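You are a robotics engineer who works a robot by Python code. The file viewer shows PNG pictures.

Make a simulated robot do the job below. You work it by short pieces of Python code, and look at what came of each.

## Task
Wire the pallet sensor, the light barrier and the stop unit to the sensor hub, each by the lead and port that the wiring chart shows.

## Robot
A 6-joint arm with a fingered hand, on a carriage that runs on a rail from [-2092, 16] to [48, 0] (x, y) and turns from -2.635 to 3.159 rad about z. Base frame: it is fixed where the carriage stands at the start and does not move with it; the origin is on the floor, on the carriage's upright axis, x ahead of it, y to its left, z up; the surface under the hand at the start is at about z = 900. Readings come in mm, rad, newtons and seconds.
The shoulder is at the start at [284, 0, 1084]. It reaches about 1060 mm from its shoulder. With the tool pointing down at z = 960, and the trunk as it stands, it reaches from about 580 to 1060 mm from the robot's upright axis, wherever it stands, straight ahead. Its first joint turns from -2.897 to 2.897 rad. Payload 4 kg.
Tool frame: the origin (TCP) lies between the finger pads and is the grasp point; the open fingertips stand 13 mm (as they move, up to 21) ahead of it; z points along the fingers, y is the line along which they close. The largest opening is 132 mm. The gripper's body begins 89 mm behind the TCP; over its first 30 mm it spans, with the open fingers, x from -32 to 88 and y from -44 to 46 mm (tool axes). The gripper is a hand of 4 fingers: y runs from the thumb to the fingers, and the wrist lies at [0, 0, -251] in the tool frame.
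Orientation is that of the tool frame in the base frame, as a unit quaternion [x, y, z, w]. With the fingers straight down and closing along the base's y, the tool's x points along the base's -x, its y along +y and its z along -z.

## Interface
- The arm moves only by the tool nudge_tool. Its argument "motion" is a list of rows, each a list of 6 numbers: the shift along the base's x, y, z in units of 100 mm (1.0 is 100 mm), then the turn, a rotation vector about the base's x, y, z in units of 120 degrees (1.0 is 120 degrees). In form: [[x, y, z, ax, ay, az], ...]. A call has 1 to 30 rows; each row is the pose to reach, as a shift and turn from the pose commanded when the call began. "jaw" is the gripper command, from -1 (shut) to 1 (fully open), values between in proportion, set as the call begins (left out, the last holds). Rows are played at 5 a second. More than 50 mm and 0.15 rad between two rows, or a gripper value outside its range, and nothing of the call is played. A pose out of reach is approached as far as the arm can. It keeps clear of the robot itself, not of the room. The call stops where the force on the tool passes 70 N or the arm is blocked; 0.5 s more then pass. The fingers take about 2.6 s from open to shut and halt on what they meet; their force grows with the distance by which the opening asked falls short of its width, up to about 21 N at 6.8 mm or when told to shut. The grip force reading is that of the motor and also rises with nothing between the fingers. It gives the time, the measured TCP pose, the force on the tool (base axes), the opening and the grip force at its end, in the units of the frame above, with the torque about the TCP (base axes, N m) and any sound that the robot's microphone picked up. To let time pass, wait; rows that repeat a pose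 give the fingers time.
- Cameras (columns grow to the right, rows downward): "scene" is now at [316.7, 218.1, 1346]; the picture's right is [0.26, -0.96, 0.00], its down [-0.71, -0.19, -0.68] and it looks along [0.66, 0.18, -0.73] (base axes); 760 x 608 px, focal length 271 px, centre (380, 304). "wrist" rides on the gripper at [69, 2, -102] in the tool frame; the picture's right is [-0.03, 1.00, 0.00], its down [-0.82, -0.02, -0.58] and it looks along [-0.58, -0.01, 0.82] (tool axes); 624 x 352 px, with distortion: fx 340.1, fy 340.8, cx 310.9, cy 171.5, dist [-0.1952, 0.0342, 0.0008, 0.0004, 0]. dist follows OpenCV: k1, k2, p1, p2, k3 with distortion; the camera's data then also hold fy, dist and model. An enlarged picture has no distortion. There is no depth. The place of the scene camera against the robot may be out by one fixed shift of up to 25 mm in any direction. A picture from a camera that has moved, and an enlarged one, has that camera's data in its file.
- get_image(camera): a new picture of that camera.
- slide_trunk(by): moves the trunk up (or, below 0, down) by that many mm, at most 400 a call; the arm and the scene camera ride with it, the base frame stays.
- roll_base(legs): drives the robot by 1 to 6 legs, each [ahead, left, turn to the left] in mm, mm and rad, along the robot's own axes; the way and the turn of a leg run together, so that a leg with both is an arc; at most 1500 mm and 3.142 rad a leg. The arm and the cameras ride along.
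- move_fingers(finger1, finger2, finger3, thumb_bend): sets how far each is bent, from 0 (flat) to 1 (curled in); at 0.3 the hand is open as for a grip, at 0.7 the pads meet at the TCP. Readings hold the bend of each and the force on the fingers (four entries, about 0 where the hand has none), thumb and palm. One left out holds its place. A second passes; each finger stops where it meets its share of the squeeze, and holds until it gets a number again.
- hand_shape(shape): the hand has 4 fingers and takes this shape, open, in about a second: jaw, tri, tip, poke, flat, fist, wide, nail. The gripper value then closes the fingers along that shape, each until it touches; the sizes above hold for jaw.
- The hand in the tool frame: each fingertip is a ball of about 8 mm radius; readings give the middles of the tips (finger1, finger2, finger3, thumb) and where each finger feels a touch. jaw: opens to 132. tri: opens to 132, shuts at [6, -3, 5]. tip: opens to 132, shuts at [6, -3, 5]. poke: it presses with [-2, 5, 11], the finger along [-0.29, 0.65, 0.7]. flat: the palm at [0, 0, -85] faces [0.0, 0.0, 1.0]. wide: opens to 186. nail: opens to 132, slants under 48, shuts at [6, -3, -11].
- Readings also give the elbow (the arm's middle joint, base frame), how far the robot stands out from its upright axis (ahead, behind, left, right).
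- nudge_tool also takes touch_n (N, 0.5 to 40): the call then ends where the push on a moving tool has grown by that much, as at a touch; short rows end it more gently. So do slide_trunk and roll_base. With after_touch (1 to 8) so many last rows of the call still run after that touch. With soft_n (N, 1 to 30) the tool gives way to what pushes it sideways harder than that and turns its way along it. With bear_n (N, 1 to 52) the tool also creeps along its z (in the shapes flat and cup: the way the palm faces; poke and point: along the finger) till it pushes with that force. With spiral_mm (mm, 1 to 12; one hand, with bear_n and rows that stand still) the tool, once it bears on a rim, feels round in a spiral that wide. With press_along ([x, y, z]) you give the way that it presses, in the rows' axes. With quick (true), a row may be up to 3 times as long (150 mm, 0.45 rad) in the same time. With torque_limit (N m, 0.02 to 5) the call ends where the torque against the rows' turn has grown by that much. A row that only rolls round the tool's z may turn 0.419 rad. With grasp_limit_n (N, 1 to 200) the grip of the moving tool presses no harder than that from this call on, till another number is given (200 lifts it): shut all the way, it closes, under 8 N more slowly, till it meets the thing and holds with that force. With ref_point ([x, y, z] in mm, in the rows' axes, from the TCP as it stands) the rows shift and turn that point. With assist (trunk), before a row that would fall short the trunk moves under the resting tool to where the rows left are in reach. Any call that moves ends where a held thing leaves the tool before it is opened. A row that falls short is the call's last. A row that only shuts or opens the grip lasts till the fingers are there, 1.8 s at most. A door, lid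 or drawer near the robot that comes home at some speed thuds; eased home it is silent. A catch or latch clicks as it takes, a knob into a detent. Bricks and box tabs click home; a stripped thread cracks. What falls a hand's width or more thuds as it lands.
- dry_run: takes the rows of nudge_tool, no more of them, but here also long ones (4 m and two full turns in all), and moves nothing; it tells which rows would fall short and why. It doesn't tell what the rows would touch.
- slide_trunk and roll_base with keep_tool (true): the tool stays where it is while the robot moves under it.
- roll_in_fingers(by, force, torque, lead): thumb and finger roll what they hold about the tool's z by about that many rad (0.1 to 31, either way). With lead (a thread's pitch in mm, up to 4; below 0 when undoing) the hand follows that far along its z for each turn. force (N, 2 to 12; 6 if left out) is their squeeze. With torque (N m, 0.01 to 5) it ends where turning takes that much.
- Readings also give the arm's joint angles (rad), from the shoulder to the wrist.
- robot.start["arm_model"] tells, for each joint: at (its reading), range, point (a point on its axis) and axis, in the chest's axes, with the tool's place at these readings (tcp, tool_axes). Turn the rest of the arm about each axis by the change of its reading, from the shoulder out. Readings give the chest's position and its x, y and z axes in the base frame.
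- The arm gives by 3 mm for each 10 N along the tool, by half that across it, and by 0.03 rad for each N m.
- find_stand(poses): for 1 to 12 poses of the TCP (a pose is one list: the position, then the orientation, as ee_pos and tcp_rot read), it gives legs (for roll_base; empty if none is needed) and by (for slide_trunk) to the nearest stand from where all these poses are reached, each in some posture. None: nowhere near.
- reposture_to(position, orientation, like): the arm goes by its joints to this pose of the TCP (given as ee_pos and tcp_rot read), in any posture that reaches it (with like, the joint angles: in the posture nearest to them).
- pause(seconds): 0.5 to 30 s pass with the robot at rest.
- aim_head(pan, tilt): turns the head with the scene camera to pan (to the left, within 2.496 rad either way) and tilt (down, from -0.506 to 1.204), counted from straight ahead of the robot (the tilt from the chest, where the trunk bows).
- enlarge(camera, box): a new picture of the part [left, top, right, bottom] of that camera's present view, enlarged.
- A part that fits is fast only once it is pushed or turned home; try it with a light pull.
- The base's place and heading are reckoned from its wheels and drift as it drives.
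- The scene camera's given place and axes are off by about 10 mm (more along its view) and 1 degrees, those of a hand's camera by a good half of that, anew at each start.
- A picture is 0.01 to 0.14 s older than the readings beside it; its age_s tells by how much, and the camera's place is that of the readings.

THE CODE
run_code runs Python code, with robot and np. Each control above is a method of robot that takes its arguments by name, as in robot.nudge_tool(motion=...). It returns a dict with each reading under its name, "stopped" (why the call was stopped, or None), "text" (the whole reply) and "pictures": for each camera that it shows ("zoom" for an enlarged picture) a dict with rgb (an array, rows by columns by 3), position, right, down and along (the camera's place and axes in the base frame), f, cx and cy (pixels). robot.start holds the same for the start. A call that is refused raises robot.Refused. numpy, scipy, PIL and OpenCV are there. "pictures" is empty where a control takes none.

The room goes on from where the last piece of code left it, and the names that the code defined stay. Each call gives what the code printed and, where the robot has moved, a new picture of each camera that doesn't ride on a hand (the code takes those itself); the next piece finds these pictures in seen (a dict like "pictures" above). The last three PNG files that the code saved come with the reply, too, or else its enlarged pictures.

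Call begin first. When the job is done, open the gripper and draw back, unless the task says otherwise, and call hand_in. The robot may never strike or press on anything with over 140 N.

Request:
begin()

```text
The code runs in /workdir/runs/start0.
clock: 0.0
ee_pos: [516.0, 159.6, 1279.1]
tcp_rot: [0.0, 1.0, 0.0, 0.0]
ft_force: [0.2, 0.8, -0.5]
wrist_torque: [0.03, 0.0, -0.01]
finger_gap: 131.9
grasp_force: 0.1
shape: jaw
bend: [0.3, 0.3, 0.3, 0.3]
finger forces: [0.0, 0.1, 0.0, 0.1, 0.1, 0.1]
fingertips: [[18.4, 73.5, 4.2], [-17.7, 74.8, 5.1], [-18.3, -74.1, 5.5], [18.4, -74.1, 4.9]]
joint angles: [-0.606, -0.318, 0.0, 1.915, 0.0, 1.545, -0.965]
elbow: [207.7, -53.6, 1496.7]
trunk travel left (down, up): [-400.0, 228.0]
robot x, y, heading: [2.4, 2.8, -0.001]
stands out: [570.0, 2323.0, 269.0, 238.0]
chest position: [283.6, 0.7, 1084.1]
chest axes: [[1.0, 0.0, 0.0], [0.0, 1.0, 0.0], [0.0, 0.0, 1.0]]
head pan, tilt: [0.267, 0.824]
at 0 s; pictures: scene
```

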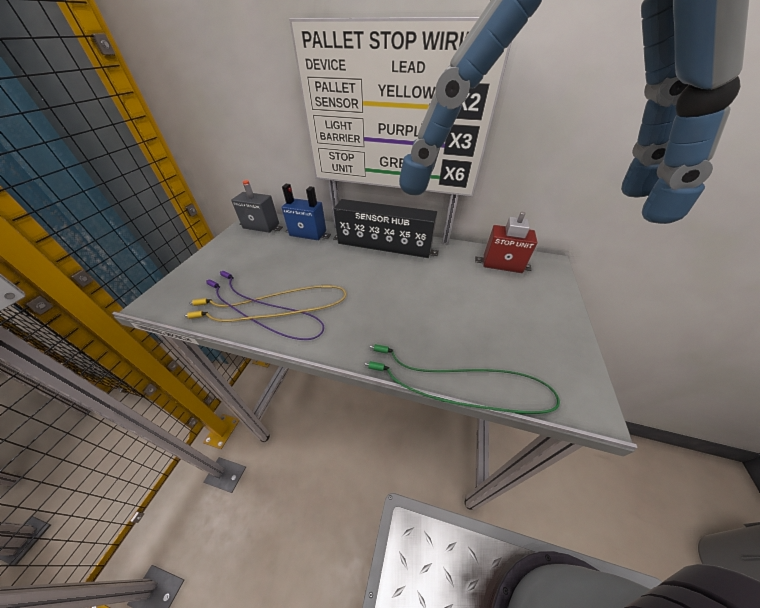

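```python
import json
from PIL import Image
print({k:v for k,v in robot.start.items() if k not in('pictures',)})
p=robot.start['pictures']['scene']; print({k:v for k,v in p.items() if k!='rgb'})
def save(name,pic,s=1):
    im=Image.fromarray(pic['rgb'] if isinstance(pic,dict) else pic)
    if s!=1: im=im.resize((int(im.width*s),int(im.height*s)),Image.LANCZOS)
    im.save(name)
z=robot.enlarge(camera='scene',box=[280,0,530,200]); save('a.png',z['pictures']['zoom'])
z=robot.enlarge(camera='scene',box=[220,160,560,290]); save('b.png',z['pictures']['zoom'])
w=robot.get_image(camera='wrist'); save('c.png',w['pictures']['wrist'])
print({k:v for k,v in w['pictures']['wrist'].items() if k!='rgb'})
```

```text
{'stopped': None, 'text': 'clock: 0.0\nee_pos: [516.0, 159.6, 1279.1]\ntcp_rot: [0.0, 1.0, 0.0, 0.0]\nft_force: [0.2, 0.8, -0.5]\nwrist_torque: [0.03, 0.0, -0.01]\nfinger_gap: 131.9\ngrasp_force: 0.1\nshape: jaw\nbend: [0.3, 0.3, 0.3, 0.3]\nfinger forces: [0.0, 0.1, 0.0, 0.1, 0.1, 0.1]\nfingertips: [[18.4, 73.5, 4.2], [-17.7, 74.8, 5.1], [-18.3, -74.1, 5.5], [18.4, -74.1, 4.9]]\njoint angles: [-0.606, -0.318, 0.0, 1.915, 0.0, 1.545, -0.965]\nelbow: [207.7, -53.6, 1496.7]\ntrunk travel left (down, up): [-400.0, 228.0]\nrobot x, y, heading: [2.4, 2.8, -0.001]\nstands out: [570.0, 2323.0, 269.0, 238.0]\nchest position: [283.6, 0.7, 1084.1]\nchest axes: [[1.0, 0.0, 0.0], [0.0, 1.0, 0.0], [0.0, 0.0, 1.0]]\nhead pan, tilt: [0.267, 0.824]', 'clock': 0.0, 'ee_pos': [516.0, 159.6, 1279.1], 'tcp_rot': [0.0, 1.0, 0.0, 0.0], 'ft_force': [0.2, 0.8, -0.5], 'wrist_torque': [0.03, 0.0, -0.01], 'finger_gap': 131.9, 'grasp_force': 0.1, 'shape': 'jaw', 'bend': [0.3, 0.3, 0.3, 0.3], 'finger forces': [0.0, 0.1, 0.0, 0.1, 0.1, 0.1], 'fingertips': [[18.4, 73.5, 4.2], [-17.7, 74.8, 5.1], [-18.3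, -74.1, 5.5], [18.4, -74.1, 4.9]], 'joint angles': [-0.606, -0.318, 0.0, 1.915, 0.0, 1.545, -0.965], 'elbow': [207.7, -53.6, 1496.7], 'trunk travel left (down, up)': [-400.0, 228.0], 'robot x, y, heading': [2.4, 2.8, -0.001], 'stands out': [570.0, 2323.0, 269.0, 238.0], 'chest position': [283.6, 0.7, 1084.1], 'chest axes': [[1.0, 0.0, 0.0], [0.0, 1.0, 0.0], [0.0, 0.0, 1.0]], 'head pan, tilt': [0.267, 0.824], 'arm_model': {'at': [-0.60493, -0.31817, 0.0, 1.91463, -0.00017, 1.54514, -0.96587], 'range': [[-2.86234, 2.86234], [-1.46608, 2.05949], [0.0, 0.0], [0.03491, 2.56563], [-2.86234, 2.86234], [-2.00713, 2.00713], [-3.00197, 3.00197]], 'point': [[0.0, 0.0, -162.5], [0.0, 0.0, 0.0], [-32.7, -22.6, 120.8], [-77.8, -53.8, 415.3], [22.0, 15.2, 452.2], [232.2, 160.6, 445.6], [232.2, 160.6, 375.6]], 'axis': [[0.0, 0.0, -1.0], [-0.5687, 0.8225, 0.0], [0.0, 0.0, 0.0], [-0.5687, 0.8225, 0.0], [0.8223, 0.5685, -0.0257], [-0.5687, 0.8225, -0.0001], [0.0, -0.0001, -1.0]], 'slides': [False, False, False, False, False, False, False], 'tcp': [232.2, 160.5, 194.3], 'tool_axes': [[-1.0, 0.0, 0.0], [0.0, 1.0, -0.0001], [0.0, -0.0001, -1.0]]}}
{'position': array([ 316.7,  218.1, 1346. ]), 'right': array([ 0.2633, -0.9647,  0.    ]), 'down': array([-0.7078, -0.1932, -0.6795]), 'along': array([ 0.6555,  0.1789, -0.7337]), 'f': 270.6, 'cx': 380.0, 'cy': 304.0, 'age_s': 0.081}
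{'position': array([ 447.9,  162. , 1380.6]), 'right': array([ 0.0247,  0.9997, -0.0018]), 'down': array([ 0.8156, -0.0191,  0.5784]), 'along': array([ 0.5782, -0.0157, -0.8157]), 'f': 340.1, 'cx': 310.9, 'cy': 171.5, 'fy': 340.8, 'dist': array([-0.1952,  0.0342,  0.0008,  0.0004,  0.    ]), 'model': 'radial', 'age_s': 0.094}
at 0 s; pictures: a.png, b.png, c.png
```

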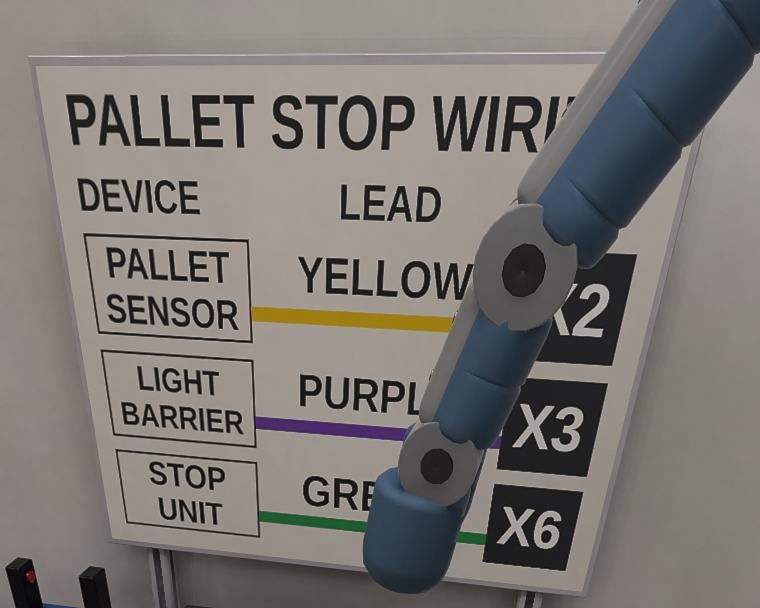

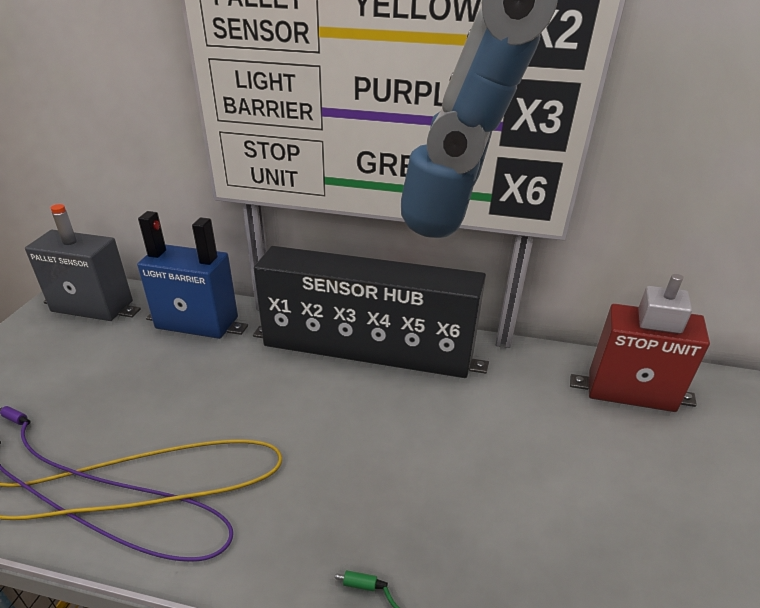

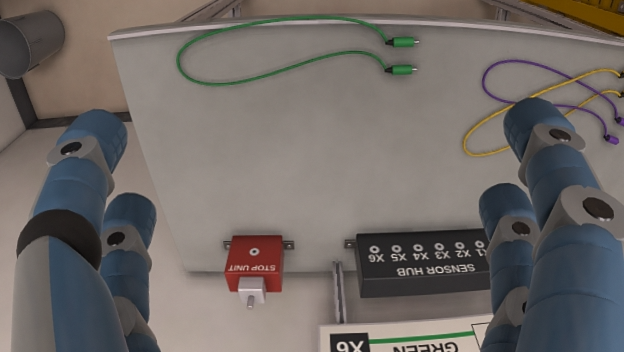

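```python
import cv2
from scipy.spatial.transform import Rotation as Rot
def ray(p,u,v):
    if 'dist' in p and p['dist'] is not None:
        K=np.array([[p['f'],0,p['cx']],[0,p.get('fy',p['f']),p['cy']],[0,0,1]])
        xy=cv2.undistortPointsIter(np.array([[[u,v]]],float),K,np.array(p['dist'],float),None,None,(3,100,1e-9))[0,0]
    else: xy=((u-p['cx'])/p['f'],(v-p['cy'])/p.get('fy',p['f']))
    d=np.array(p['along'])+xy[0]*np.array(p['right'])+xy[1]*np.array(p['down'])
    return np.array(p['position'],float),d/np.linalg.norm(d)
def onz(p,u,v,z):
    o,d=ray(p,u,v); return o+d*(z-o[2])/d[2]
def onx(p,u,v,x):
    o,d=ray(p,u,v); return o+d*(x-o[0])/d[0]
def proj(p,P):
    q=np.array(P,float)-p['position']; x=q@p['right']/(q@p['along']); y=q@p['down']/(q@p['along'])
    if 'dist' in p and p['dist'] is not None:
        k1,k2,p1,p2,k3=p['dist']; r2=x*x+y*y; f=1+k1*r2+k2*r2*r2+k3*r2**3
        x,y=x*f+2*p1*x*y+p2*(r2+2*x*x),y*f+p1*(r2+2*y*y)+2*p2*x*y
    return np.array([p['cx']+p['f']*x,p['cy']+p.get('fy',p['f'])*y])
def tri(rays):
    A=np.zeros((3,3));b=np.zeros(3)
    for o,d in rays:
        M=np.eye(3)-np.outer(d,d);A+=M;b+=M@o
    P=np.linalg.solve(A,b)
    return P,[round(float(np.linalg.norm(np.cross(P-o,d))),1) for o,d in rays]
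np.set_printoptions(precision=1,suppress=True)
S0=robot.start['pictures']['scene']; W0=w['pictures']['wrist']
for n,(u,v) in dict(g1=(381,348),g2=(376,366),y1=(200,302),y2=(195,314),p1=(227,274),p2=(213,283),tFL=(113,314),tFR=(636,447),tBR=(569,252),tBL=(238,225),hubL=(337,243),hubR=(430,257),stopL=(484,267),stopR=(522,273),lbL=(290,236),lbR=(318,240),psL=(243,228),psR=(271,232)).items():
    print(n,onz(S0,u,v,905 if len(n)==2 else 900))
print(tri([ray(S0,381,348),ray(W0,402,70)]),tri([ray(S0,376,366),ray(W0,404,42)]),tri([ray(S0,508,257),ray(W0,254,251)]),tri([ray(S0,419,242),ray(W0,374,249)]))
z=robot.enlarge(camera='scene',box=[170,250,370,360]); save('a.png',z['pictures']['zoom'])
z=robot.enlarge(camera='scene',box=[345,325,425,389]); save('b.png',z['pictures']['zoom'])
z=robot.enlarge(camera='scene',box=[330,190,450,270]); save('c.png',z['pictures']['zoom'])
```

```text
g1 [599.5 293.3 905. ]
g2 [559.4 291.9 905. ]
y1 [610.6 715.6 905. ]
y2 [577.8 701.2 905. ]
p1 [708.6 717.6 905. ]
p2 [671.5 729.2 905. ]
tFL [533.9 878.5 900. ]
tFR [ 533.2 -123.   900. ]
tBR [1038.  -120.4  900. ]
tBL [919.9 835.9 900. ]
hubL [910.7 506.8 900. ]
hubR [915.8 242.9 900. ]
stopL [910.7 102.9 900. ]
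stopR [911.6  10.6 900. ]
lbL [907.6 652.5 900. ]
lbR [910.3 565.  900. ]
psL [909.  810.9 900. ]
psR [911.8 717.3 900. ]
(array([617. , 297.6, 877.4]), [0.5, 0.5]) (array([572.5, 295.5, 880.8]), [0.5, 0.5]) (array([1073.3,   10.3,  829. ]), [3.3, 3.3]) (array([1032.7,  289.1,  862.8]), [0.8, 0.8])
at 0 s; pictures: a.png, b.png, c.png
```

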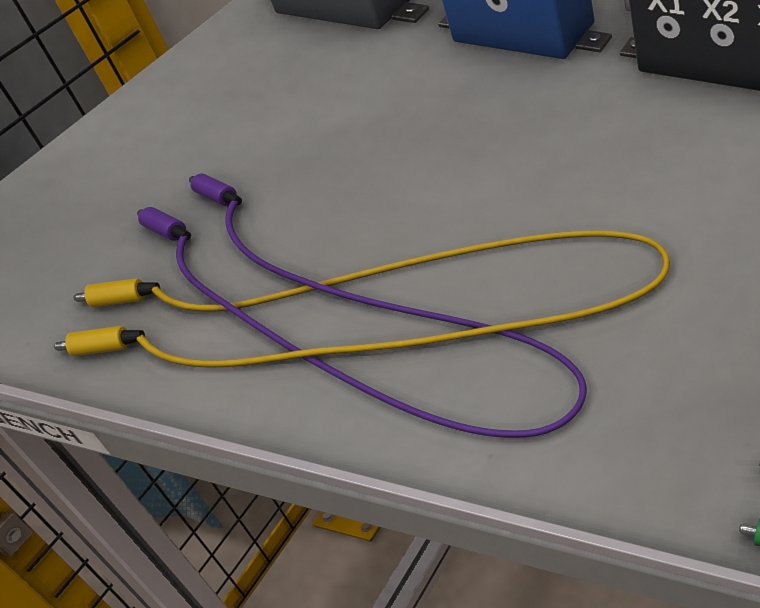

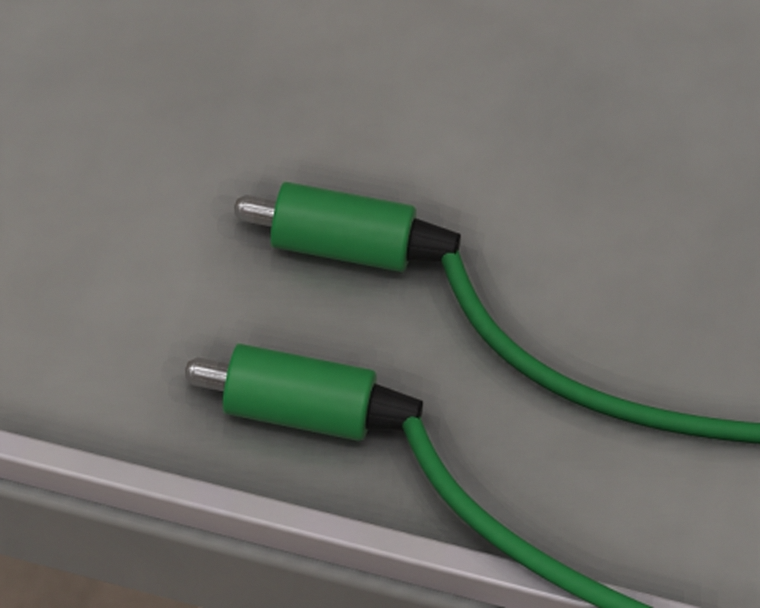

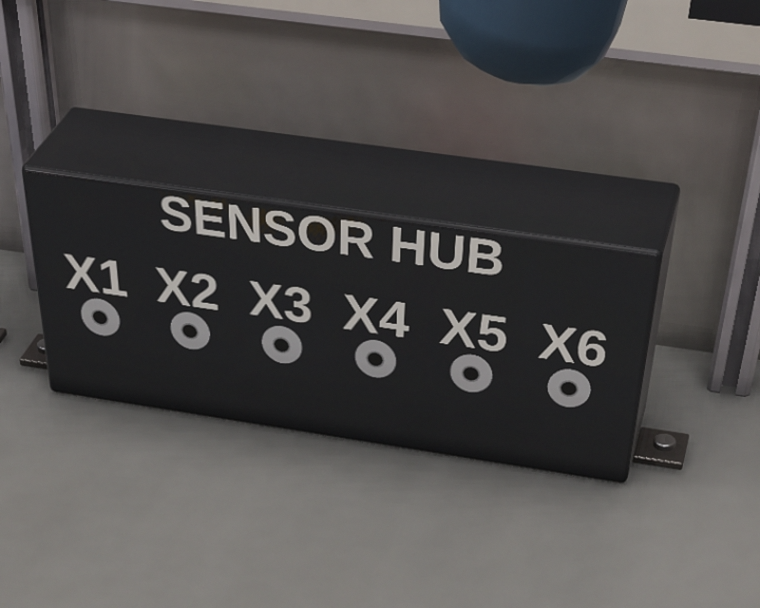

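```python
import datetime
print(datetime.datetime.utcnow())
last=robot.start
def upd(r):
    global last
    if 'ee_pos' in r: last=r
    return r
def pose(): return np.array(last['ee_pos'],float),Rot.from_quat(last['tcp_rot'])
def brief(r=None):
    r=r or last
    print('t',r['clock'],'pos',r['ee_pos'],'q',r['tcp_rot'],'F',r['ft_force'],'T',r['wrist_torque'],'gap',r['finger_gap'],'gf',r['grasp_force'],'stop',r['stopped'])
for sh in ['tri','tip','nail','jaw']:
    r=upd(robot.hand_shape(shape=sh)); print(sh,r['fingertips'],r['finger_gap'],r['bend'])
    for j in (-0.4,-0.75,-1):
        r=upd(robot.nudge_tool(motion=[[0]*6]*8,jaw=j)); print('  ',j,r['fingertips'],r['finger_gap'],r['bend'],r['grasp_force'])
        if j==-0.75:
            im=robot.get_image(camera='wrist')['pictures']['wrist']['rgb']; globals()['im_'+sh]=im
save('a.png',np.vstack([np.hstack([im_tri,im_tip]),np.hstack([im_nail,im_jaw])]))
print(r['text']); print(r.keys())
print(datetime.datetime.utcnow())
```

```text
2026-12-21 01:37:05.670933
tri [[18.4, 73.5, 4.2], [-17.7, 74.8, 5.1], [-18.3, -74.1, 5.5], [18.4, -74.1, 4.9]] 131.9 [0.3, 0.3, 0.3, 0.3]
   -0.4 [[17.5, 27.5, 5.3], [-18.6, 27.9, 5.6], [-18.2, -28.3, 4.7], [18.4, -28.6, 5.6]] 39.0 [0.58, 0.58, 0.58, 0.58] 0.1
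   -0.75 [[18.0, 15.7, 5.3], [-17.8, 15.7, 5.2], [-18.2, -16.3, 5.1], [18.9, -16.0, 4.7]] 16.6 [0.65, 0.65, 0.65, 0.65] 0.0
   -1 [[18.3, 5.4, 5.6], [-18.5, 4.7, 4.1], [-18.3, -5.0, 3.9], [18.1, -3.5, 3.4]] 0.0 [0.71, 0.72, 0.72, 0.7] 20.9
tip [[17.3, 68.0, 6.6], [-18.7, 69.6, 6.6], [-17.7, -69.4, 7.3], [17.7, -69.9, 6.9]] 122.3 [0.33, 0.33, 0.33, 0.33]
   -0.4 [[18.3, 27.2, 5.1], [-19.3, 27.5, 4.9], [-18.7, -28.3, 4.8], [18.0, -28.5, 5.0]] 40.1 [0.58, 0.58, 0.58, 0.58] 0.1
   -0.75 [[18.2, 16.1, 5.3], [-18.8, 16.5, 5.1], [-17.6, -15.5, 5.0], [18.4, -16.4, 5.6]] 17.7 [0.65, 0.66, 0.66, 0.65] 0.1
   -1 [[17.4, 6.3, 5.0], [-18.1, 5.3, 3.2], [-18.2, -5.0, 4.0], [18.5, -3.5, 5.4]] 0.0 [0.71, 0.71, 0.71, 0.7] 21.6
nail [[18.6, 70.3, 6.7], [-18.1, 68.6, 7.4], [-17.5, -68.1, 7.0], [17.7, -70.4, 6.8]] 122.8 [0.32, 0.33, 0.33, 0.33]
   -0.4 [[18.3, 28.0, -11.3], [-18.3, 28.4, -10.8], [-17.7, -27.8, -11.4], [17.8, -28.0, -11.5]] 39.6 [0.62, 0.62, 0.62, 0.46] 0.0
   -0.75 [[18.1, 15.7, -10.6], [-17.7, 15.8, -10.1], [-18.6, -16.6, -11.1], [17.9, -15.8, -10.4]] 15.4 [0.71, 0.71, 0.71, 0.55] 0.0
   -1 [[17.2, 5.1, -12.5], [-17.8, 6.9, -10.5], [-17.6, -6.0, -11.1], [17.6, -5.2, -12.2]] 0.0 [0.76, 0.76, 0.76, 0.87] 20.7
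jaw [[17.7, 66.4, 7.1], [-18.5, 71.3, 6.0], [-17.9, -69.6, 6.5], [18.1, -68.9, 6.8]] 125.7 [0.34, 0.32, 0.32, 0.33]
   -0.4 [[17.7, 28.0, 4.8], [-18.0, 26.6, 5.1], [-17.0, -28.2, 5.5], [17.8, -27.8, 4.7]] 38.8 [0.58, 0.58, 0.58, 0.58] 0.1
   -0.75 [[17.8, 16.2, 5.1], [-18.6, 15.6, 5.1], [-17.7, -16.1, 4.2], [17.5, -15.7, 4.9]] 15.7 [0.65, 0.65, 0.65, 0.66] 0.1
   -1 [[17.6, 6.1, 4.2], [-18.1, 3.9, 4.3], [-17.9, -5.4, 4.7], [17.3, -4.3, 4.1]] 0.0 [0.71, 0.72, 0.71, 0.7] 21.4
clock: 38.4
ee_pos: [516.0, 159.6, 1279.1]
tcp_rot: [0.0, 1.0, 0.0, 0.0]
ft_force: [-0.1, 0.3, -0.2]
mean force: [0.15, -0.11, 0.1]
wrist_torque: [-0.01, 0.03, 0.01]
finger_gap: 0.0
grasp_force: 21.4
shape: jaw
bend: [0.71, 0.72, 0.71, 0.7]
finger forces: [0.1, 0.0, 0.1, 0.0, 0.1, 0.0]
fingertips: [[17.6, 6.1, 4.2], [-18.1, 3.9, 4.3], [-17.9, -5.4, 4.7], [17.3, -4.3, 4.1]]
joint angles: [-0.606, -0.318, 0.0, 1.915, 0.0, 1.545, -0.965]
elbow: [207.7, -53.6, 1496.7]
joints allow a turn about the tool's z of: [3.84, -1.92]
trunk travel left (down, up): [-400.0, 228.0]
robot x, y, heading: [2.4, 2.8, -0.001]
stands out: [570.0, 2323.0, 269.0, 238.0]
chest position: [283.6, 0.7, 1084.1]
chest axes: [[1.0, 0.0, 0.0], [0.0, 1.0, 0.0], [0.0, 0.0, 1.0]]
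head pan, tilt: [0.267, 0.824]
dict_keys(['stopped', 'text', 'clock', 'ee_pos', 'tcp_rot', 'ft_force', 'mean force', 'wrist_torque', 'finger_gap', 'grasp_force', 'shape', 'bend', 'finger forces', 'fingertips', 'joint angles', 'elbow', "joints allow a turn about the tool's z of", 'trunk travel left (down, up)', 'robot x, y, heading', 'stands out', 'chest position', 'chest axes', 'head pan, tilt', 'pictures'])
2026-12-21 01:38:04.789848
at 38 s; pictures: scene, a.png
```

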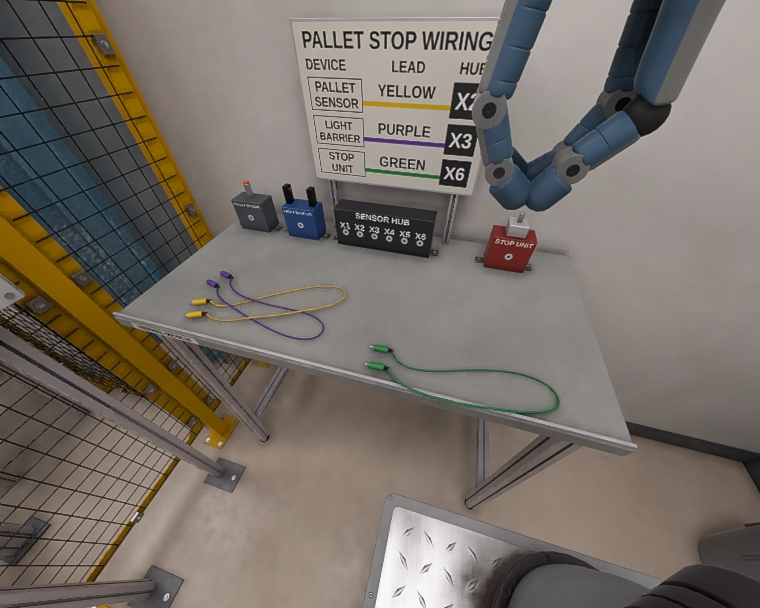

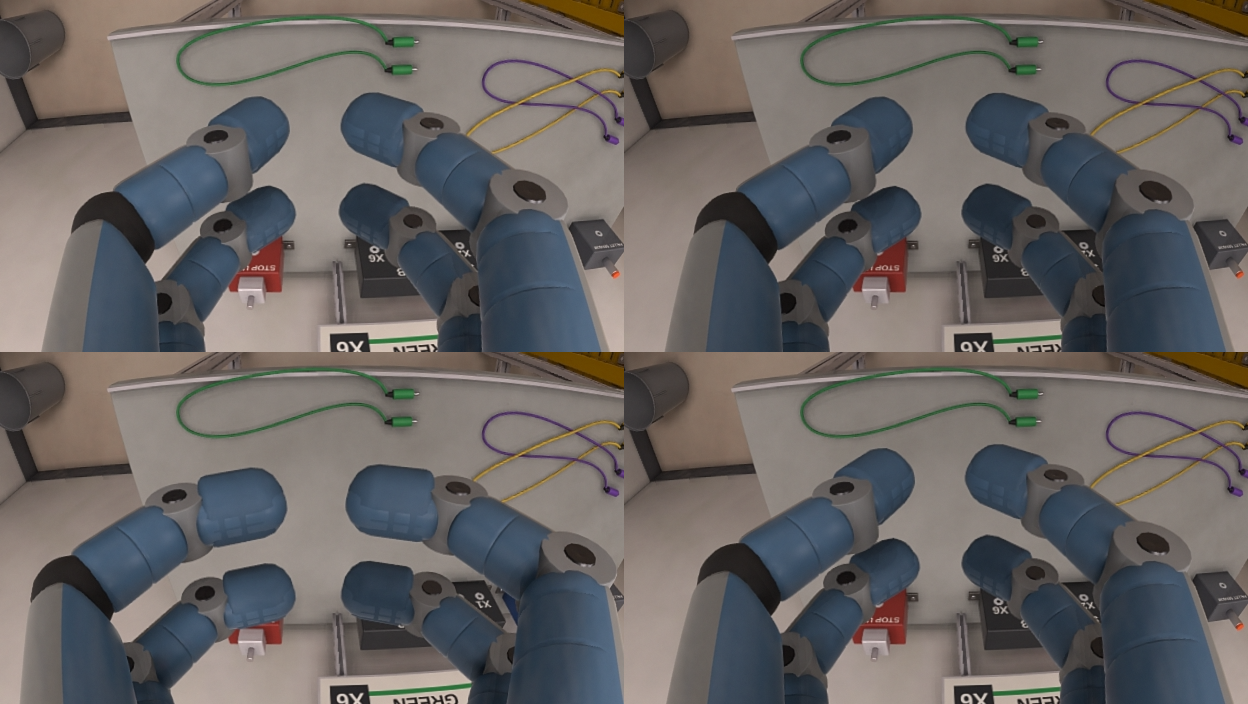

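```python
R0=Rot.from_quat([0,1,0,0])
def ori(yaw=0,tilt=0,roll=0):
    # yaw about base z (deg); tilt: fingers lean forward (toward tool -x); roll about the heading axis
    return Rot.from_euler('z',yaw,degrees=True)*Rot.from_euler('x',roll,degrees=True)*Rot.from_euler('y',-tilt,degrees=True)*R0
cmdP,cmdR=pose()
def sync():
    global cmdP,cmdR
    cmdP,cmdR=pose()
def mkrows(P,R,step=25,astep=0.1,hold=0,P0=None,Rr0=None):
    P0=cmdP if P0 is None else P0; Rr0=cmdR if Rr0 is None else Rr0
    d=np.array(P,float)-P0; rv=(R*Rr0.inv()).as_rotvec()
    n=max(1,int(np.ceil(max(np.linalg.norm(d)/step,np.linalg.norm(rv)/astep))))
    rows=[list(d*(i/n)/100)+list(rv*(i/n)/(2*np.pi/3)) for i in range(1,n+1)]
    return rows+[rows[-1]]*hold
def goto(P=None,R=None,step=25,astep=0.1,hold=0,quiet=False,**kw):
    global cmdP,cmdR
    P=cmdP.copy() if P is None else np.array(P,float); R=cmdR if R is None else R
    d=P-cmdP; rv=(R*cmdR.inv()).as_rotvec()
    n=max(1,int(np.ceil(max(np.linalg.norm(d)/step,np.linalg.norm(rv)/astep))))
    k=int(np.ceil(n/(30-hold))) if hold<30 else 1
    Ps,Rs=cmdP.copy(),cmdR
    for i in range(1,k+1):
        Pi=Ps+d*i/k; Ri=Rot.from_rotvec(rv*i/k)*Rs
        rows=mkrows(Pi,Ri,step*1.0001,astep*1.0001,hold if i==k else 0)
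        r=upd(robot.nudge_tool(motion=[[float(x) for x in a] for a in rows],**kw))
        p,q=pose()
        if r['stopped'] or 'bear_n' in kw or 'soft_n' in kw:
            sync(); break
        cmdP,cmdR=Pi,Ri
        if np.linalg.norm(p-Pi)>6 or (q*Ri.inv()).magnitude()>0.06:
            print('!! off by',p-Pi,(q*Ri.inv()).magnitude()); print(r['text'][:400]); sync(); break
    if not quiet: brief(r)
    return r
def dry(P,R):
    d=np.array(P,float)-cmdP; rv=(R*cmdR.inv()).as_rotvec()
    return robot.dry_run(motion=[[float(x) for x in list(d/100)+list(rv/(2*np.pi/3))]])['text']
def wr(): return robot.get_image(camera='wrist')['pictures']['wrist']
def sc(): return robot.get_image(camera='scene')['pictures']['scene']
def zoom(cam,box): return robot.enlarge(camera=cam,box=[int(b) for b in box])['pictures']['zoom']
def zat(cam,P,half,pic=None):
    pic=pic or (wr() if cam=='wrist' else sc()); u,v=proj(pic,P); H,W=pic['rgb'].shape[:2]
    hh=half*H/W
    u=min(max(u,half),W-half); v=min(max(v,hh),H-hh)
    return zoom(cam,[u-half,v-hh,u+half,v+hh])
def jawv(g): return float(np.clip(g/66-1,-1,1))
print(ori(0,30).as_matrix())
print(dry([600,293,1000],ori(90)))
print(dry([600,293,1000],ori(0)))
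goto([600,250,1100],ori(0),jaw=1)
goto([600,293,1000],ori(0),hold=2)
A=wr(); save('a.png',A,1.5); Az=zat('wrist',[590,293,905],100,A); save('b.png',Az,1.5); print({k:v for k,v in Az.items() if k!='rgb'},Az['rgb'].shape)
```

```text
[[-0.9  0.   0.5]
 [ 0.   1.   0. ]
 [-0.5  0.  -0.9]]
every row is in reach
fingertips at the last pose, as now bent (base frame): [[594.0, 276.0, 996.0], [596.0, 312.0, 996.0], [605.0, 312.0, 995.0], [604.0, 276.0, 995.0]]
every row is in reach
fingertips at the last pose, as now bent (base frame): [[582.0, 300.0, 996.0], [618.0, 298.0, 996.0], [618.0, 289.0, 995.0], [582.0, 290.0, 995.0]]
t 40.7 pos [598.3, 250.1, 1100.7] q [0.0, 1.0, -0.001, 0.0] F [0.5, 0.5, -0.2] T [0.01, -0.01, 0.03] gap 131.1 gf 0.1 stop None
t 42.4 pos [599.8, 292.7, 1000.2] q [0.0, 1.0, 0.0, 0.0] F [0.2, -0.2, -0.3] T [0.0, -0.03, -0.01] gap 131.1 gf 0.0 stop None
{'position': array([ 530.5,  294. , 1101.9]), 'right': array([ 0.,  1., -0.]), 'down': array([ 0.8, -0. ,  0.6]), 'along': array([ 0.6, -0. , -0.8]), 'f': 949.6, 'cx': 308.8, 'cy': 505.5, 'age_s': 0.086} (350, 624, 3)
at 42 s; pictures: scene, a.png, b.png
```

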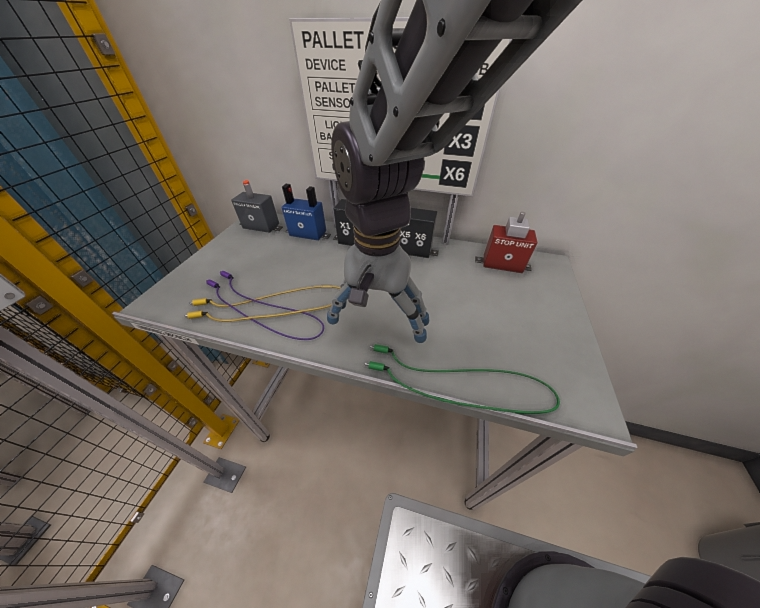

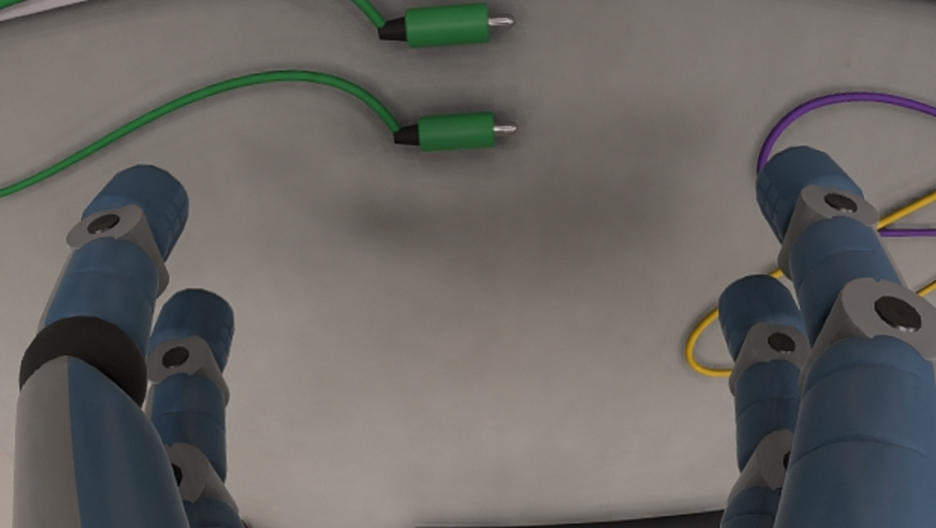

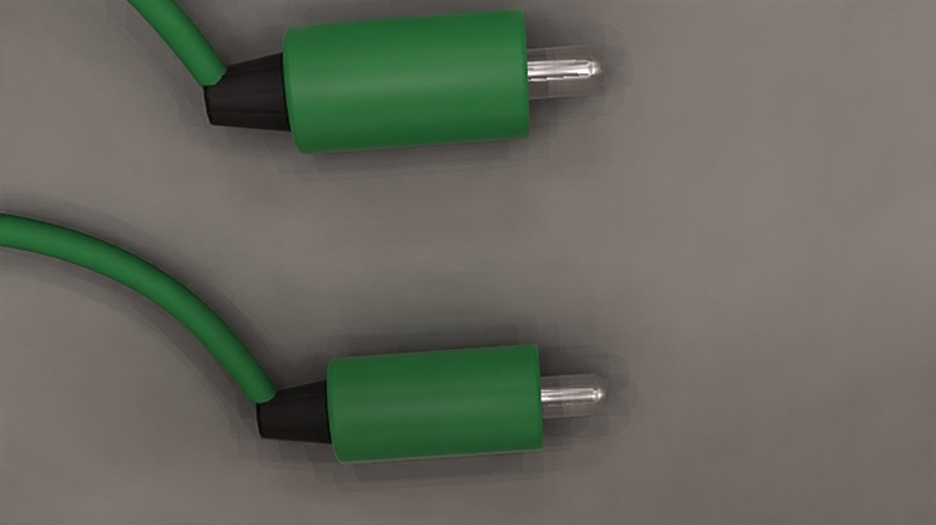

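```python
np.set_printoptions(precision=2,suppress=True)
views=[]
def snap(tag=''):
    r=robot.get_image(camera='wrist'); p=r['pictures']['wrist']
    p['tcp']=np.array(last['ee_pos'],float); p['q']=np.array(last['tcp_rot'],float); p['tag']=tag
    views.append(p); return p
print(robot.get_image(camera='wrist').keys())
goto([520,293,1000],ori(0),hold=2); B=snap('g'); Bz=zat('wrist',[590,293,905],100,B); save('a.png',Bz,1.5)
goto([780,380,1020],ori(0),hold=2); C=snap('hub'); save('b.png',C,1.5)
Cz=zat('wrist',[912,380,950],200,C); save('c.png',Cz,1.5)
for p in (A,B,C):
    print([p[k].tolist() for k in('position','right','down','along')])
```

```text
dict_keys(['stopped', 'text', 'taken', 'pictures'])
t 43.7 pos [518.5, 292.6, 999.8] q [0.0, 1.0, 0.0, 0.001] F [-0.2, -0.6, -0.1] T [0.0, 0.0, 0.0] gap 131.1 gf 0.1 stop None
t 46.4 pos [780.0, 382.0, 1019.6] q [0.0, 1.0, 0.0, -0.001] F [0.2, 0.1, -0.6] T [-0.01, 0.0, 0.0] gap 131.1 gf 0.2 stop None
[[530.5, 294.0, 1101.9], [0.0265, 0.9997, -0.0005], [0.8161, -0.0213, 0.5775], [0.5773, -0.0157, -0.8164]]
[[450.4, 294.7, 1102.3], [0.0251, 0.9997, 0.0011], [0.8143, -0.021, 0.5799], [0.5798, -0.0137, -0.8147]]
[[711.3, 383.3, 1120.9], [0.0263, 0.9997, -0.0008], [0.8162, -0.021, 0.5774], [0.5772, -0.0159, -0.8164]]
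at 46 s; pictures: scene, a.png, b.png, c.png
```

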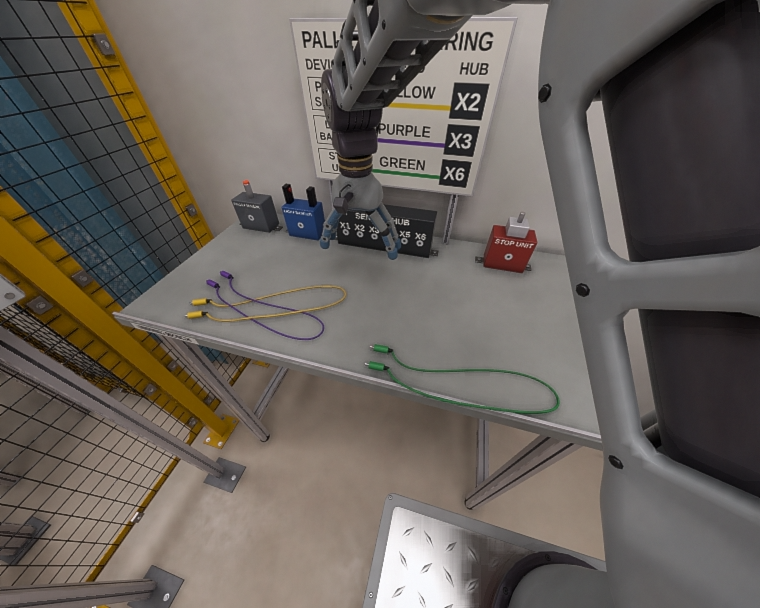

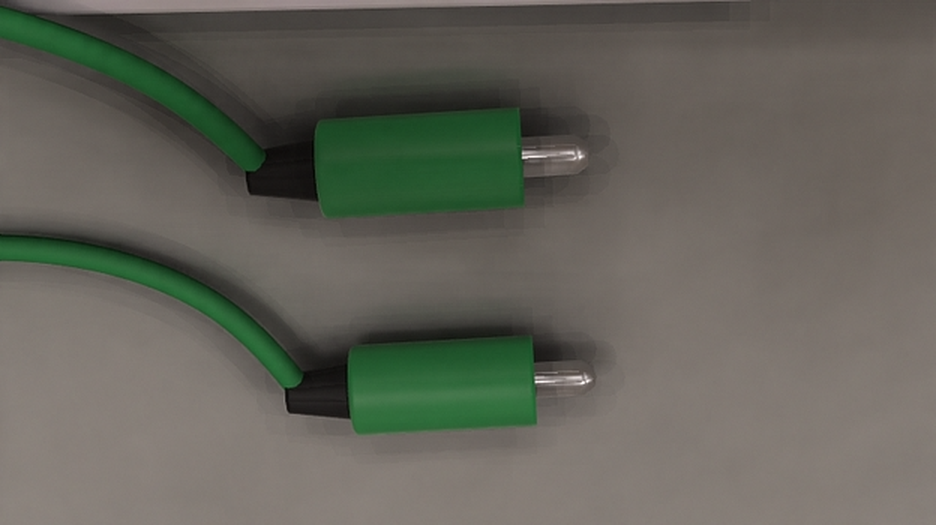

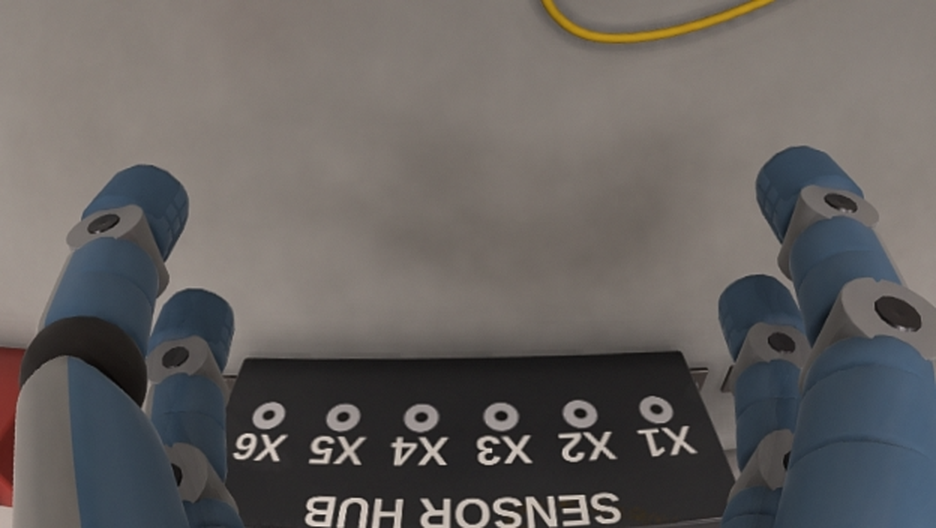

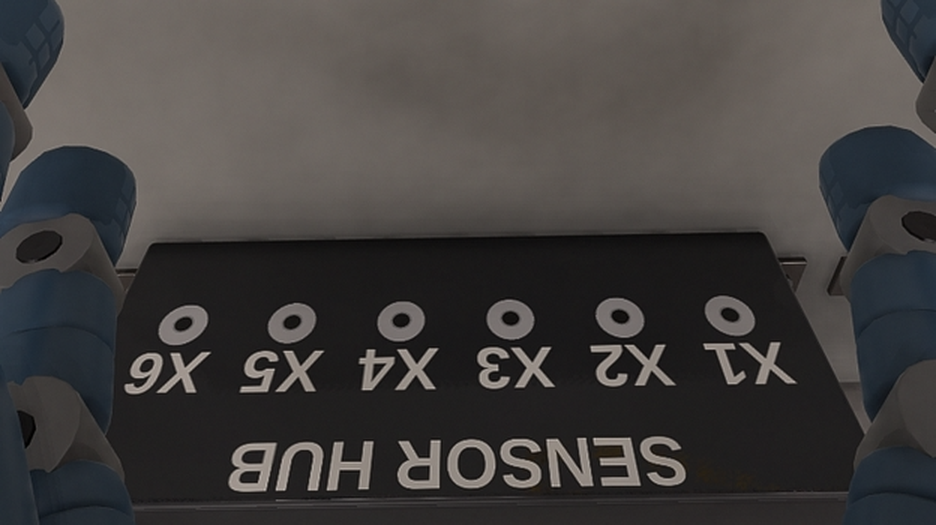

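```python
cal=[C]
poses=[([820,380,990],ori(0,15)),([800,330,980],ori(25,25)),([800,430,980],ori(-25,25)),([760,380,960],ori(0,40)),([800,380,1060],ori(0,10,15)),([800,380,1040],ori(0,10,-15)),([840,380,1060],ori(0,-5)),([700,380,1000],ori(10,10))]
for P,R in poses:
    print(dry(P,R).split('\n')[0])
    goto(P,R,hold=3); cal.append(snap('hub'))
ims=[c['rgb'] for c in cal]
save('a.png',np.vstack([np.hstack(ims[i*3:i*3+3]) for i in range(3)]))
```

```text
every row is in reach
t 47.7 pos [817.9, 382.6, 989.0] q [0.001, 0.991, -0.001, 0.13] F [0.3, 0.1, 0.0] T [0.02, 0.0, -0.04] gap 131.1 gf 0.0 stop None
every row is in reach
t 49.4 pos [799.1, 330.0, 977.5] q [-0.21, 0.953, 0.045, 0.213] F [-0.5, 0.2, 1.7] T [-0.04, 0.02, -0.03] gap 131.1 gf 0.0 stop None
every row is in reach
t 51.9 pos [800.2, 432.2, 978.9] q [0.21, 0.953, -0.046, 0.212] F [-0.3, -0.1, -0.2] T [0.01, 0.0, 0.03] gap 131.1 gf 0.1 stop None
every row is in reach
t 53.8 pos [760.4, 382.7, 960.1] q [0.001, 0.94, 0.001, 0.342] F [-0.1, 1.0, -0.9] T [-0.01, 0.0, -0.01] gap 131.1 gf 0.1 stop None
every row is in reach
t 55.7 pos [800.4, 380.1, 1056.7] q [0.01, 0.988, 0.13, 0.085] F [0.7, -0.1, 0.7] T [0.01, 0.02, 0.01] gap 131.1 gf 0.0 stop None
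every row is in reach
t 57.6 pos [800.9, 380.5, 1039.6] q [-0.011, 0.988, -0.13, 0.086] F [-0.2, -0.2, -0.8] T [0.03, -0.03, -0.02] gap 131.1 gf 0.2 stop None
every row is in reach
t 59.1 pos [840.5, 380.6, 1060.1] q [-0.001, 0.999, -0.002, -0.043] F [-1.2, -0.5, 1.1] T [-0.06, 0.01, -0.03] gap 131.1 gf 0.0 stop None
every row is in reach
t 61.2 pos [700.3, 382.4, 999.1] q [-0.089, 0.992, 0.01, 0.087] F [1.0, -0.6, -0.1] T [0.02, -0.04, 0.0] gap 131.1 gf 0.1 stop None
at 61 s; pictures: scene, a.png
```

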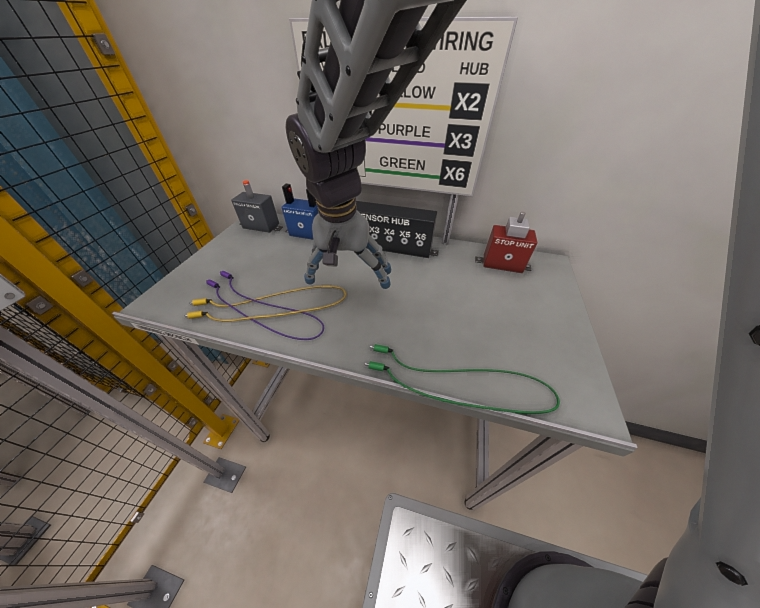

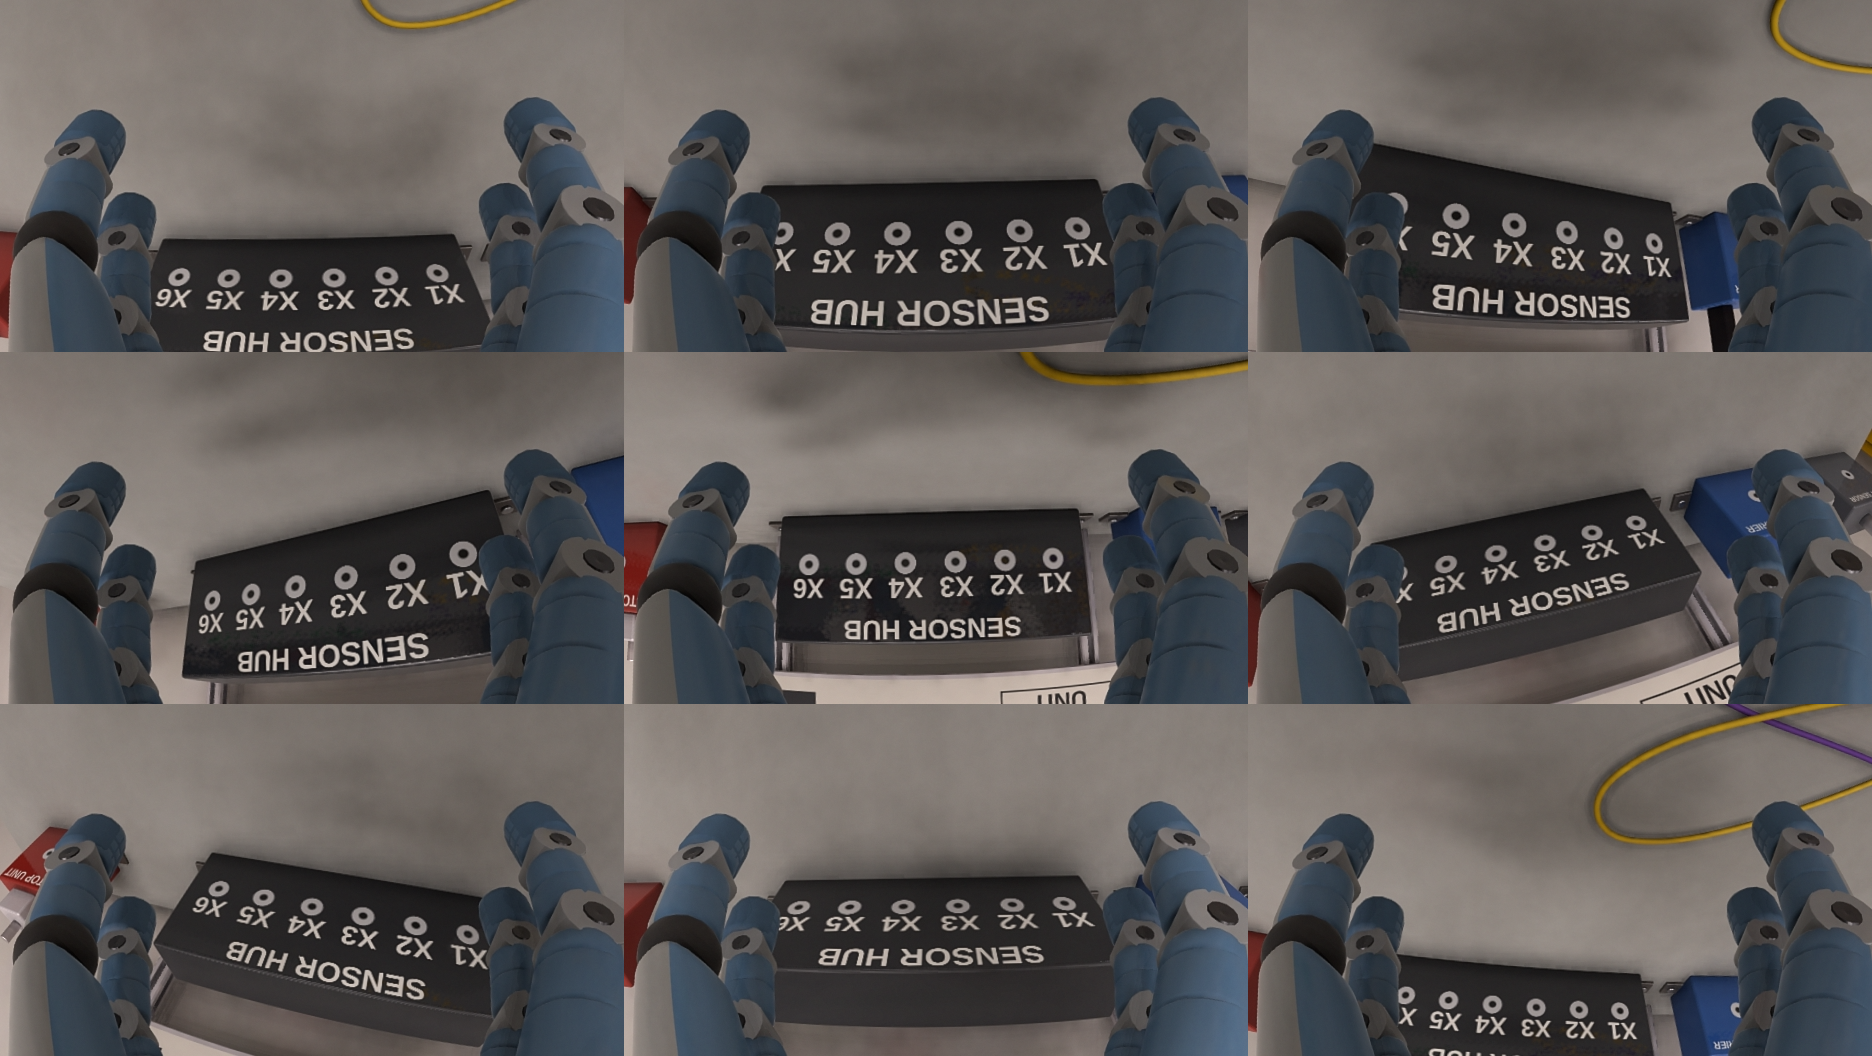

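```python
from scipy.optimize import least_squares
def ringc(p,u,v,rad):
    # centre of the light ring (filled), near u,v
    g=p['rgb'].astype(np.float32).min(axis=2); s=6
    u0,v0=int(round(u)),int(round(v)); R=int(rad*1.8)+2
    if u0-R<0 or v0-R<0 or u0+R>=g.shape[1] or v0+R>=g.shape[0]:
        g=np.pad(g,R,mode='edge'); sub=g[v0:v0+2*R+1,u0:u0+2*R+1]
    else: sub=g[v0-R:v0+R+1,u0-R:u0+R+1]
    big=cv2.resize(sub,None,fx=s,fy=s,interpolation=cv2.INTER_CUBIC)
    th=(np.percentile(big,15)+np.percentile(big,88))/2
    m=(big>th).astype(np.uint8)
    cs,h=cv2.findContours(m,cv2.RETR_CCOMP,cv2.CHAIN_APPROX_NONE)
    best=None
    for c,hh in zip(cs,h[0]):
        if hh[3]>=0 and len(c)>12:
            M=cv2.moments(c)
            if M['m00']<20: continue
            cc=np.array([M['m10'],M['m01']])/M['m00']; d=np.linalg.norm(cc-big.shape[0]/2)
            if best is None or d<best[0]: best=(d,cc,cs[hh[3]])
    if best is None: return None
    cc=best[1]
    return np.array([u0-R+(cc[0]+.5)/s-.5,v0-R+(cc[1]+.5)/s-.5])
g0={0:[(437,273),(386,275),(334,277),(281,278),(229,278),(179,276)],
1:[(1077,228),(1019,230),(958,232),(897,233),(837,233),None],
2:[(1654,243),(1613,238),(1566,232),(1514,224),(1456,216),None],
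3:[(463,553),(402,566),(346,577),(295,586),(251,594),(212,600)],
4:[(1053,558),(1005,560),(955,561),(905,563),(856,564),(809,564)],
5:[(1636,523),(1592,532),(1545,542),(1496,553),(1446,563),None],
6:[(467,934),(415,925),(363,916),(312,906),(263,897),(218,888)],
7:[(1064,903),(1012,905),(958,906),(903,906),(849,907),(798,907)],
8:[(1620,1011),(1579,1009),(1536,1007),(1492,1004),(1448,1000),(1406,995)]}
obs=[]
for i,l in g0.items():
    for j,uv in enumerate(l):
        if uv is None: continue
        u,v=uv[0]-624*(i%3),uv[1]-352*(i//3); c=ringc(cal[i],u,v,9)
        if c is not None and np.linalg.norm(c-[u,v])<3: obs.append((i,j,c))
        else: print('miss',i,j,c,u,v)
for j in range(6): print(j+1,*tri([ray(cal[i],*c) for i,jj,c in obs if jj==j]))
def corr(p,x):
    M=np.array([p['right'],p['down'],p['along']]).T
    U,_,Vt=np.linalg.svd(M); M=U@Vt
    q=dict(p); q['position']=np.array(p['position'])+M@x[:3]; M2=M@Rot.from_rotvec(x[3:6]).as_matrix()
    q['right'],q['down'],q['along']=M2.T; return q
P0=np.array([tri([ray(cal[i],*c) for i,jj,c in obs if jj==j])[0] for j in range(6)])
def res(x):
    cs=[corr(c,x[:6]) for c in cal]; P=x[6:].reshape(6,3)
    return np.concatenate([proj(cs[i],P[j])-c for i,j,c in obs]+[x[:3]/10,x[3:6]/0.02])
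s=least_squares(res,np.r_[np.zeros(6),P0.ravel()],x_scale=np.r_[1,1,1,.01,.01,.01,np.ones(18)])
print(s.x[:3],np.degrees(s.x[3:6]),np.sqrt(np.mean(s.fun**2))); print(s.x[6:].reshape(6,3))
cov=np.linalg.inv(s.jac.T@s.jac); print(np.sqrt(np.diag(cov))[:9])
for i in range(9): print(i,np.mean([s.fun[2*k:2*k+2] for k,o in enumerate(obs) if o[0]==i],axis=0))
XC=s.x[:6].copy(); HUB=s.x[6:].reshape(6,3).copy()
for c in cal:
    Rt=Rot.from_quat(c['q']); print(Rt.inv().apply(c['position']-c['tcp']),Rt.inv().apply(c['along'])*100,Rt.inv().apply(c['right'])*100)
```

```text
1 [934.09 481.71 951.38] [1.2, 0.2, 2.1, 0.8, 0.6, 2.3, 1.6, 1.3, 1.4]
2 [933.83 438.89 951.62] [0.9, 0.3, 2.2, 0.6, 0.6, 2.4, 1.7, 1.2, 1.5]
3 [933.54 396.03 951.86] [0.7, 0.6, 2.1, 0.5, 0.6, 2.5, 1.6, 1.0, 1.5]
4 [933.38 353.18 952.11] [0.4, 0.8, 2.1, 0.4, 0.9, 2.5, 1.6, 0.8, 1.6]
5 [933.13 310.31 952.33] [0.4, 1.0, 1.9, 0.3, 1.2, 2.4, 1.5, 0.8, 1.6]
6 [933.54 267.46 952.29] [0.3, 0.3, 1.8, 1.3, 0.4, 1.5]
[-3.6  -5.53  6.06] [-0.08  0.23  0.46] 0.6180901438234445
[[932.82 477.75 945.94]
 [932.22 435.32 945.93]
 [931.53 392.94 945.96]
 [930.93 350.7  946.04]
 [930.2  308.6  946.13]
 [931.02 265.71 945.38]]
[1.54 1.24 1.21 0.   0.   0.   0.93 1.08 1.  ]
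0 [0.91 0.47]
1 [ 0.85 -0.32]
2 [-1.42  0.07]
3 [-1.2   0.03]
4 [0.06 0.22]
5 [0.42 0.54]
6 [ 0.38 -0.1 ]
7 [ 0.37 -0.31]
8 [-0.38 -0.56]
[  68.9     1.3  -101.16] [-57.88  -1.59  81.52] [-2.63 99.97  0.07]
[  68.77    0.65 -102.2 ] [-57.94  -1.32  81.5 ] [-2.33 99.97 -0.05]
[  65.84    3.23 -101.74] [-57.49  -1.08  81.82] [-2.28 99.98 -0.29]
[  67.02    2.19 -101.67] [-57.67  -1.38  81.69] [-2.58 99.97 -0.13]
[  69.02    1.34 -101.34] [-57.88  -1.6   81.53] [-2.67 99.97  0.07]
[  68.65    2.92 -103.48] [-57.74  -1.63  81.63] [-2.64 99.96  0.13]
[  69.72    2.4  -102.65] [-57.71  -1.69  81.64] [-2.52 99.96  0.28]
[  68.93    1.51 -102.16] [-57.89  -1.33  81.53] [-2.64 99.97 -0.24]
[  69.43    2.93 -102.98] [-57.86  -1.67  81.55] [-2.7  99.97  0.13]
at 61 s; pictures: none, as the robot has not moved
```

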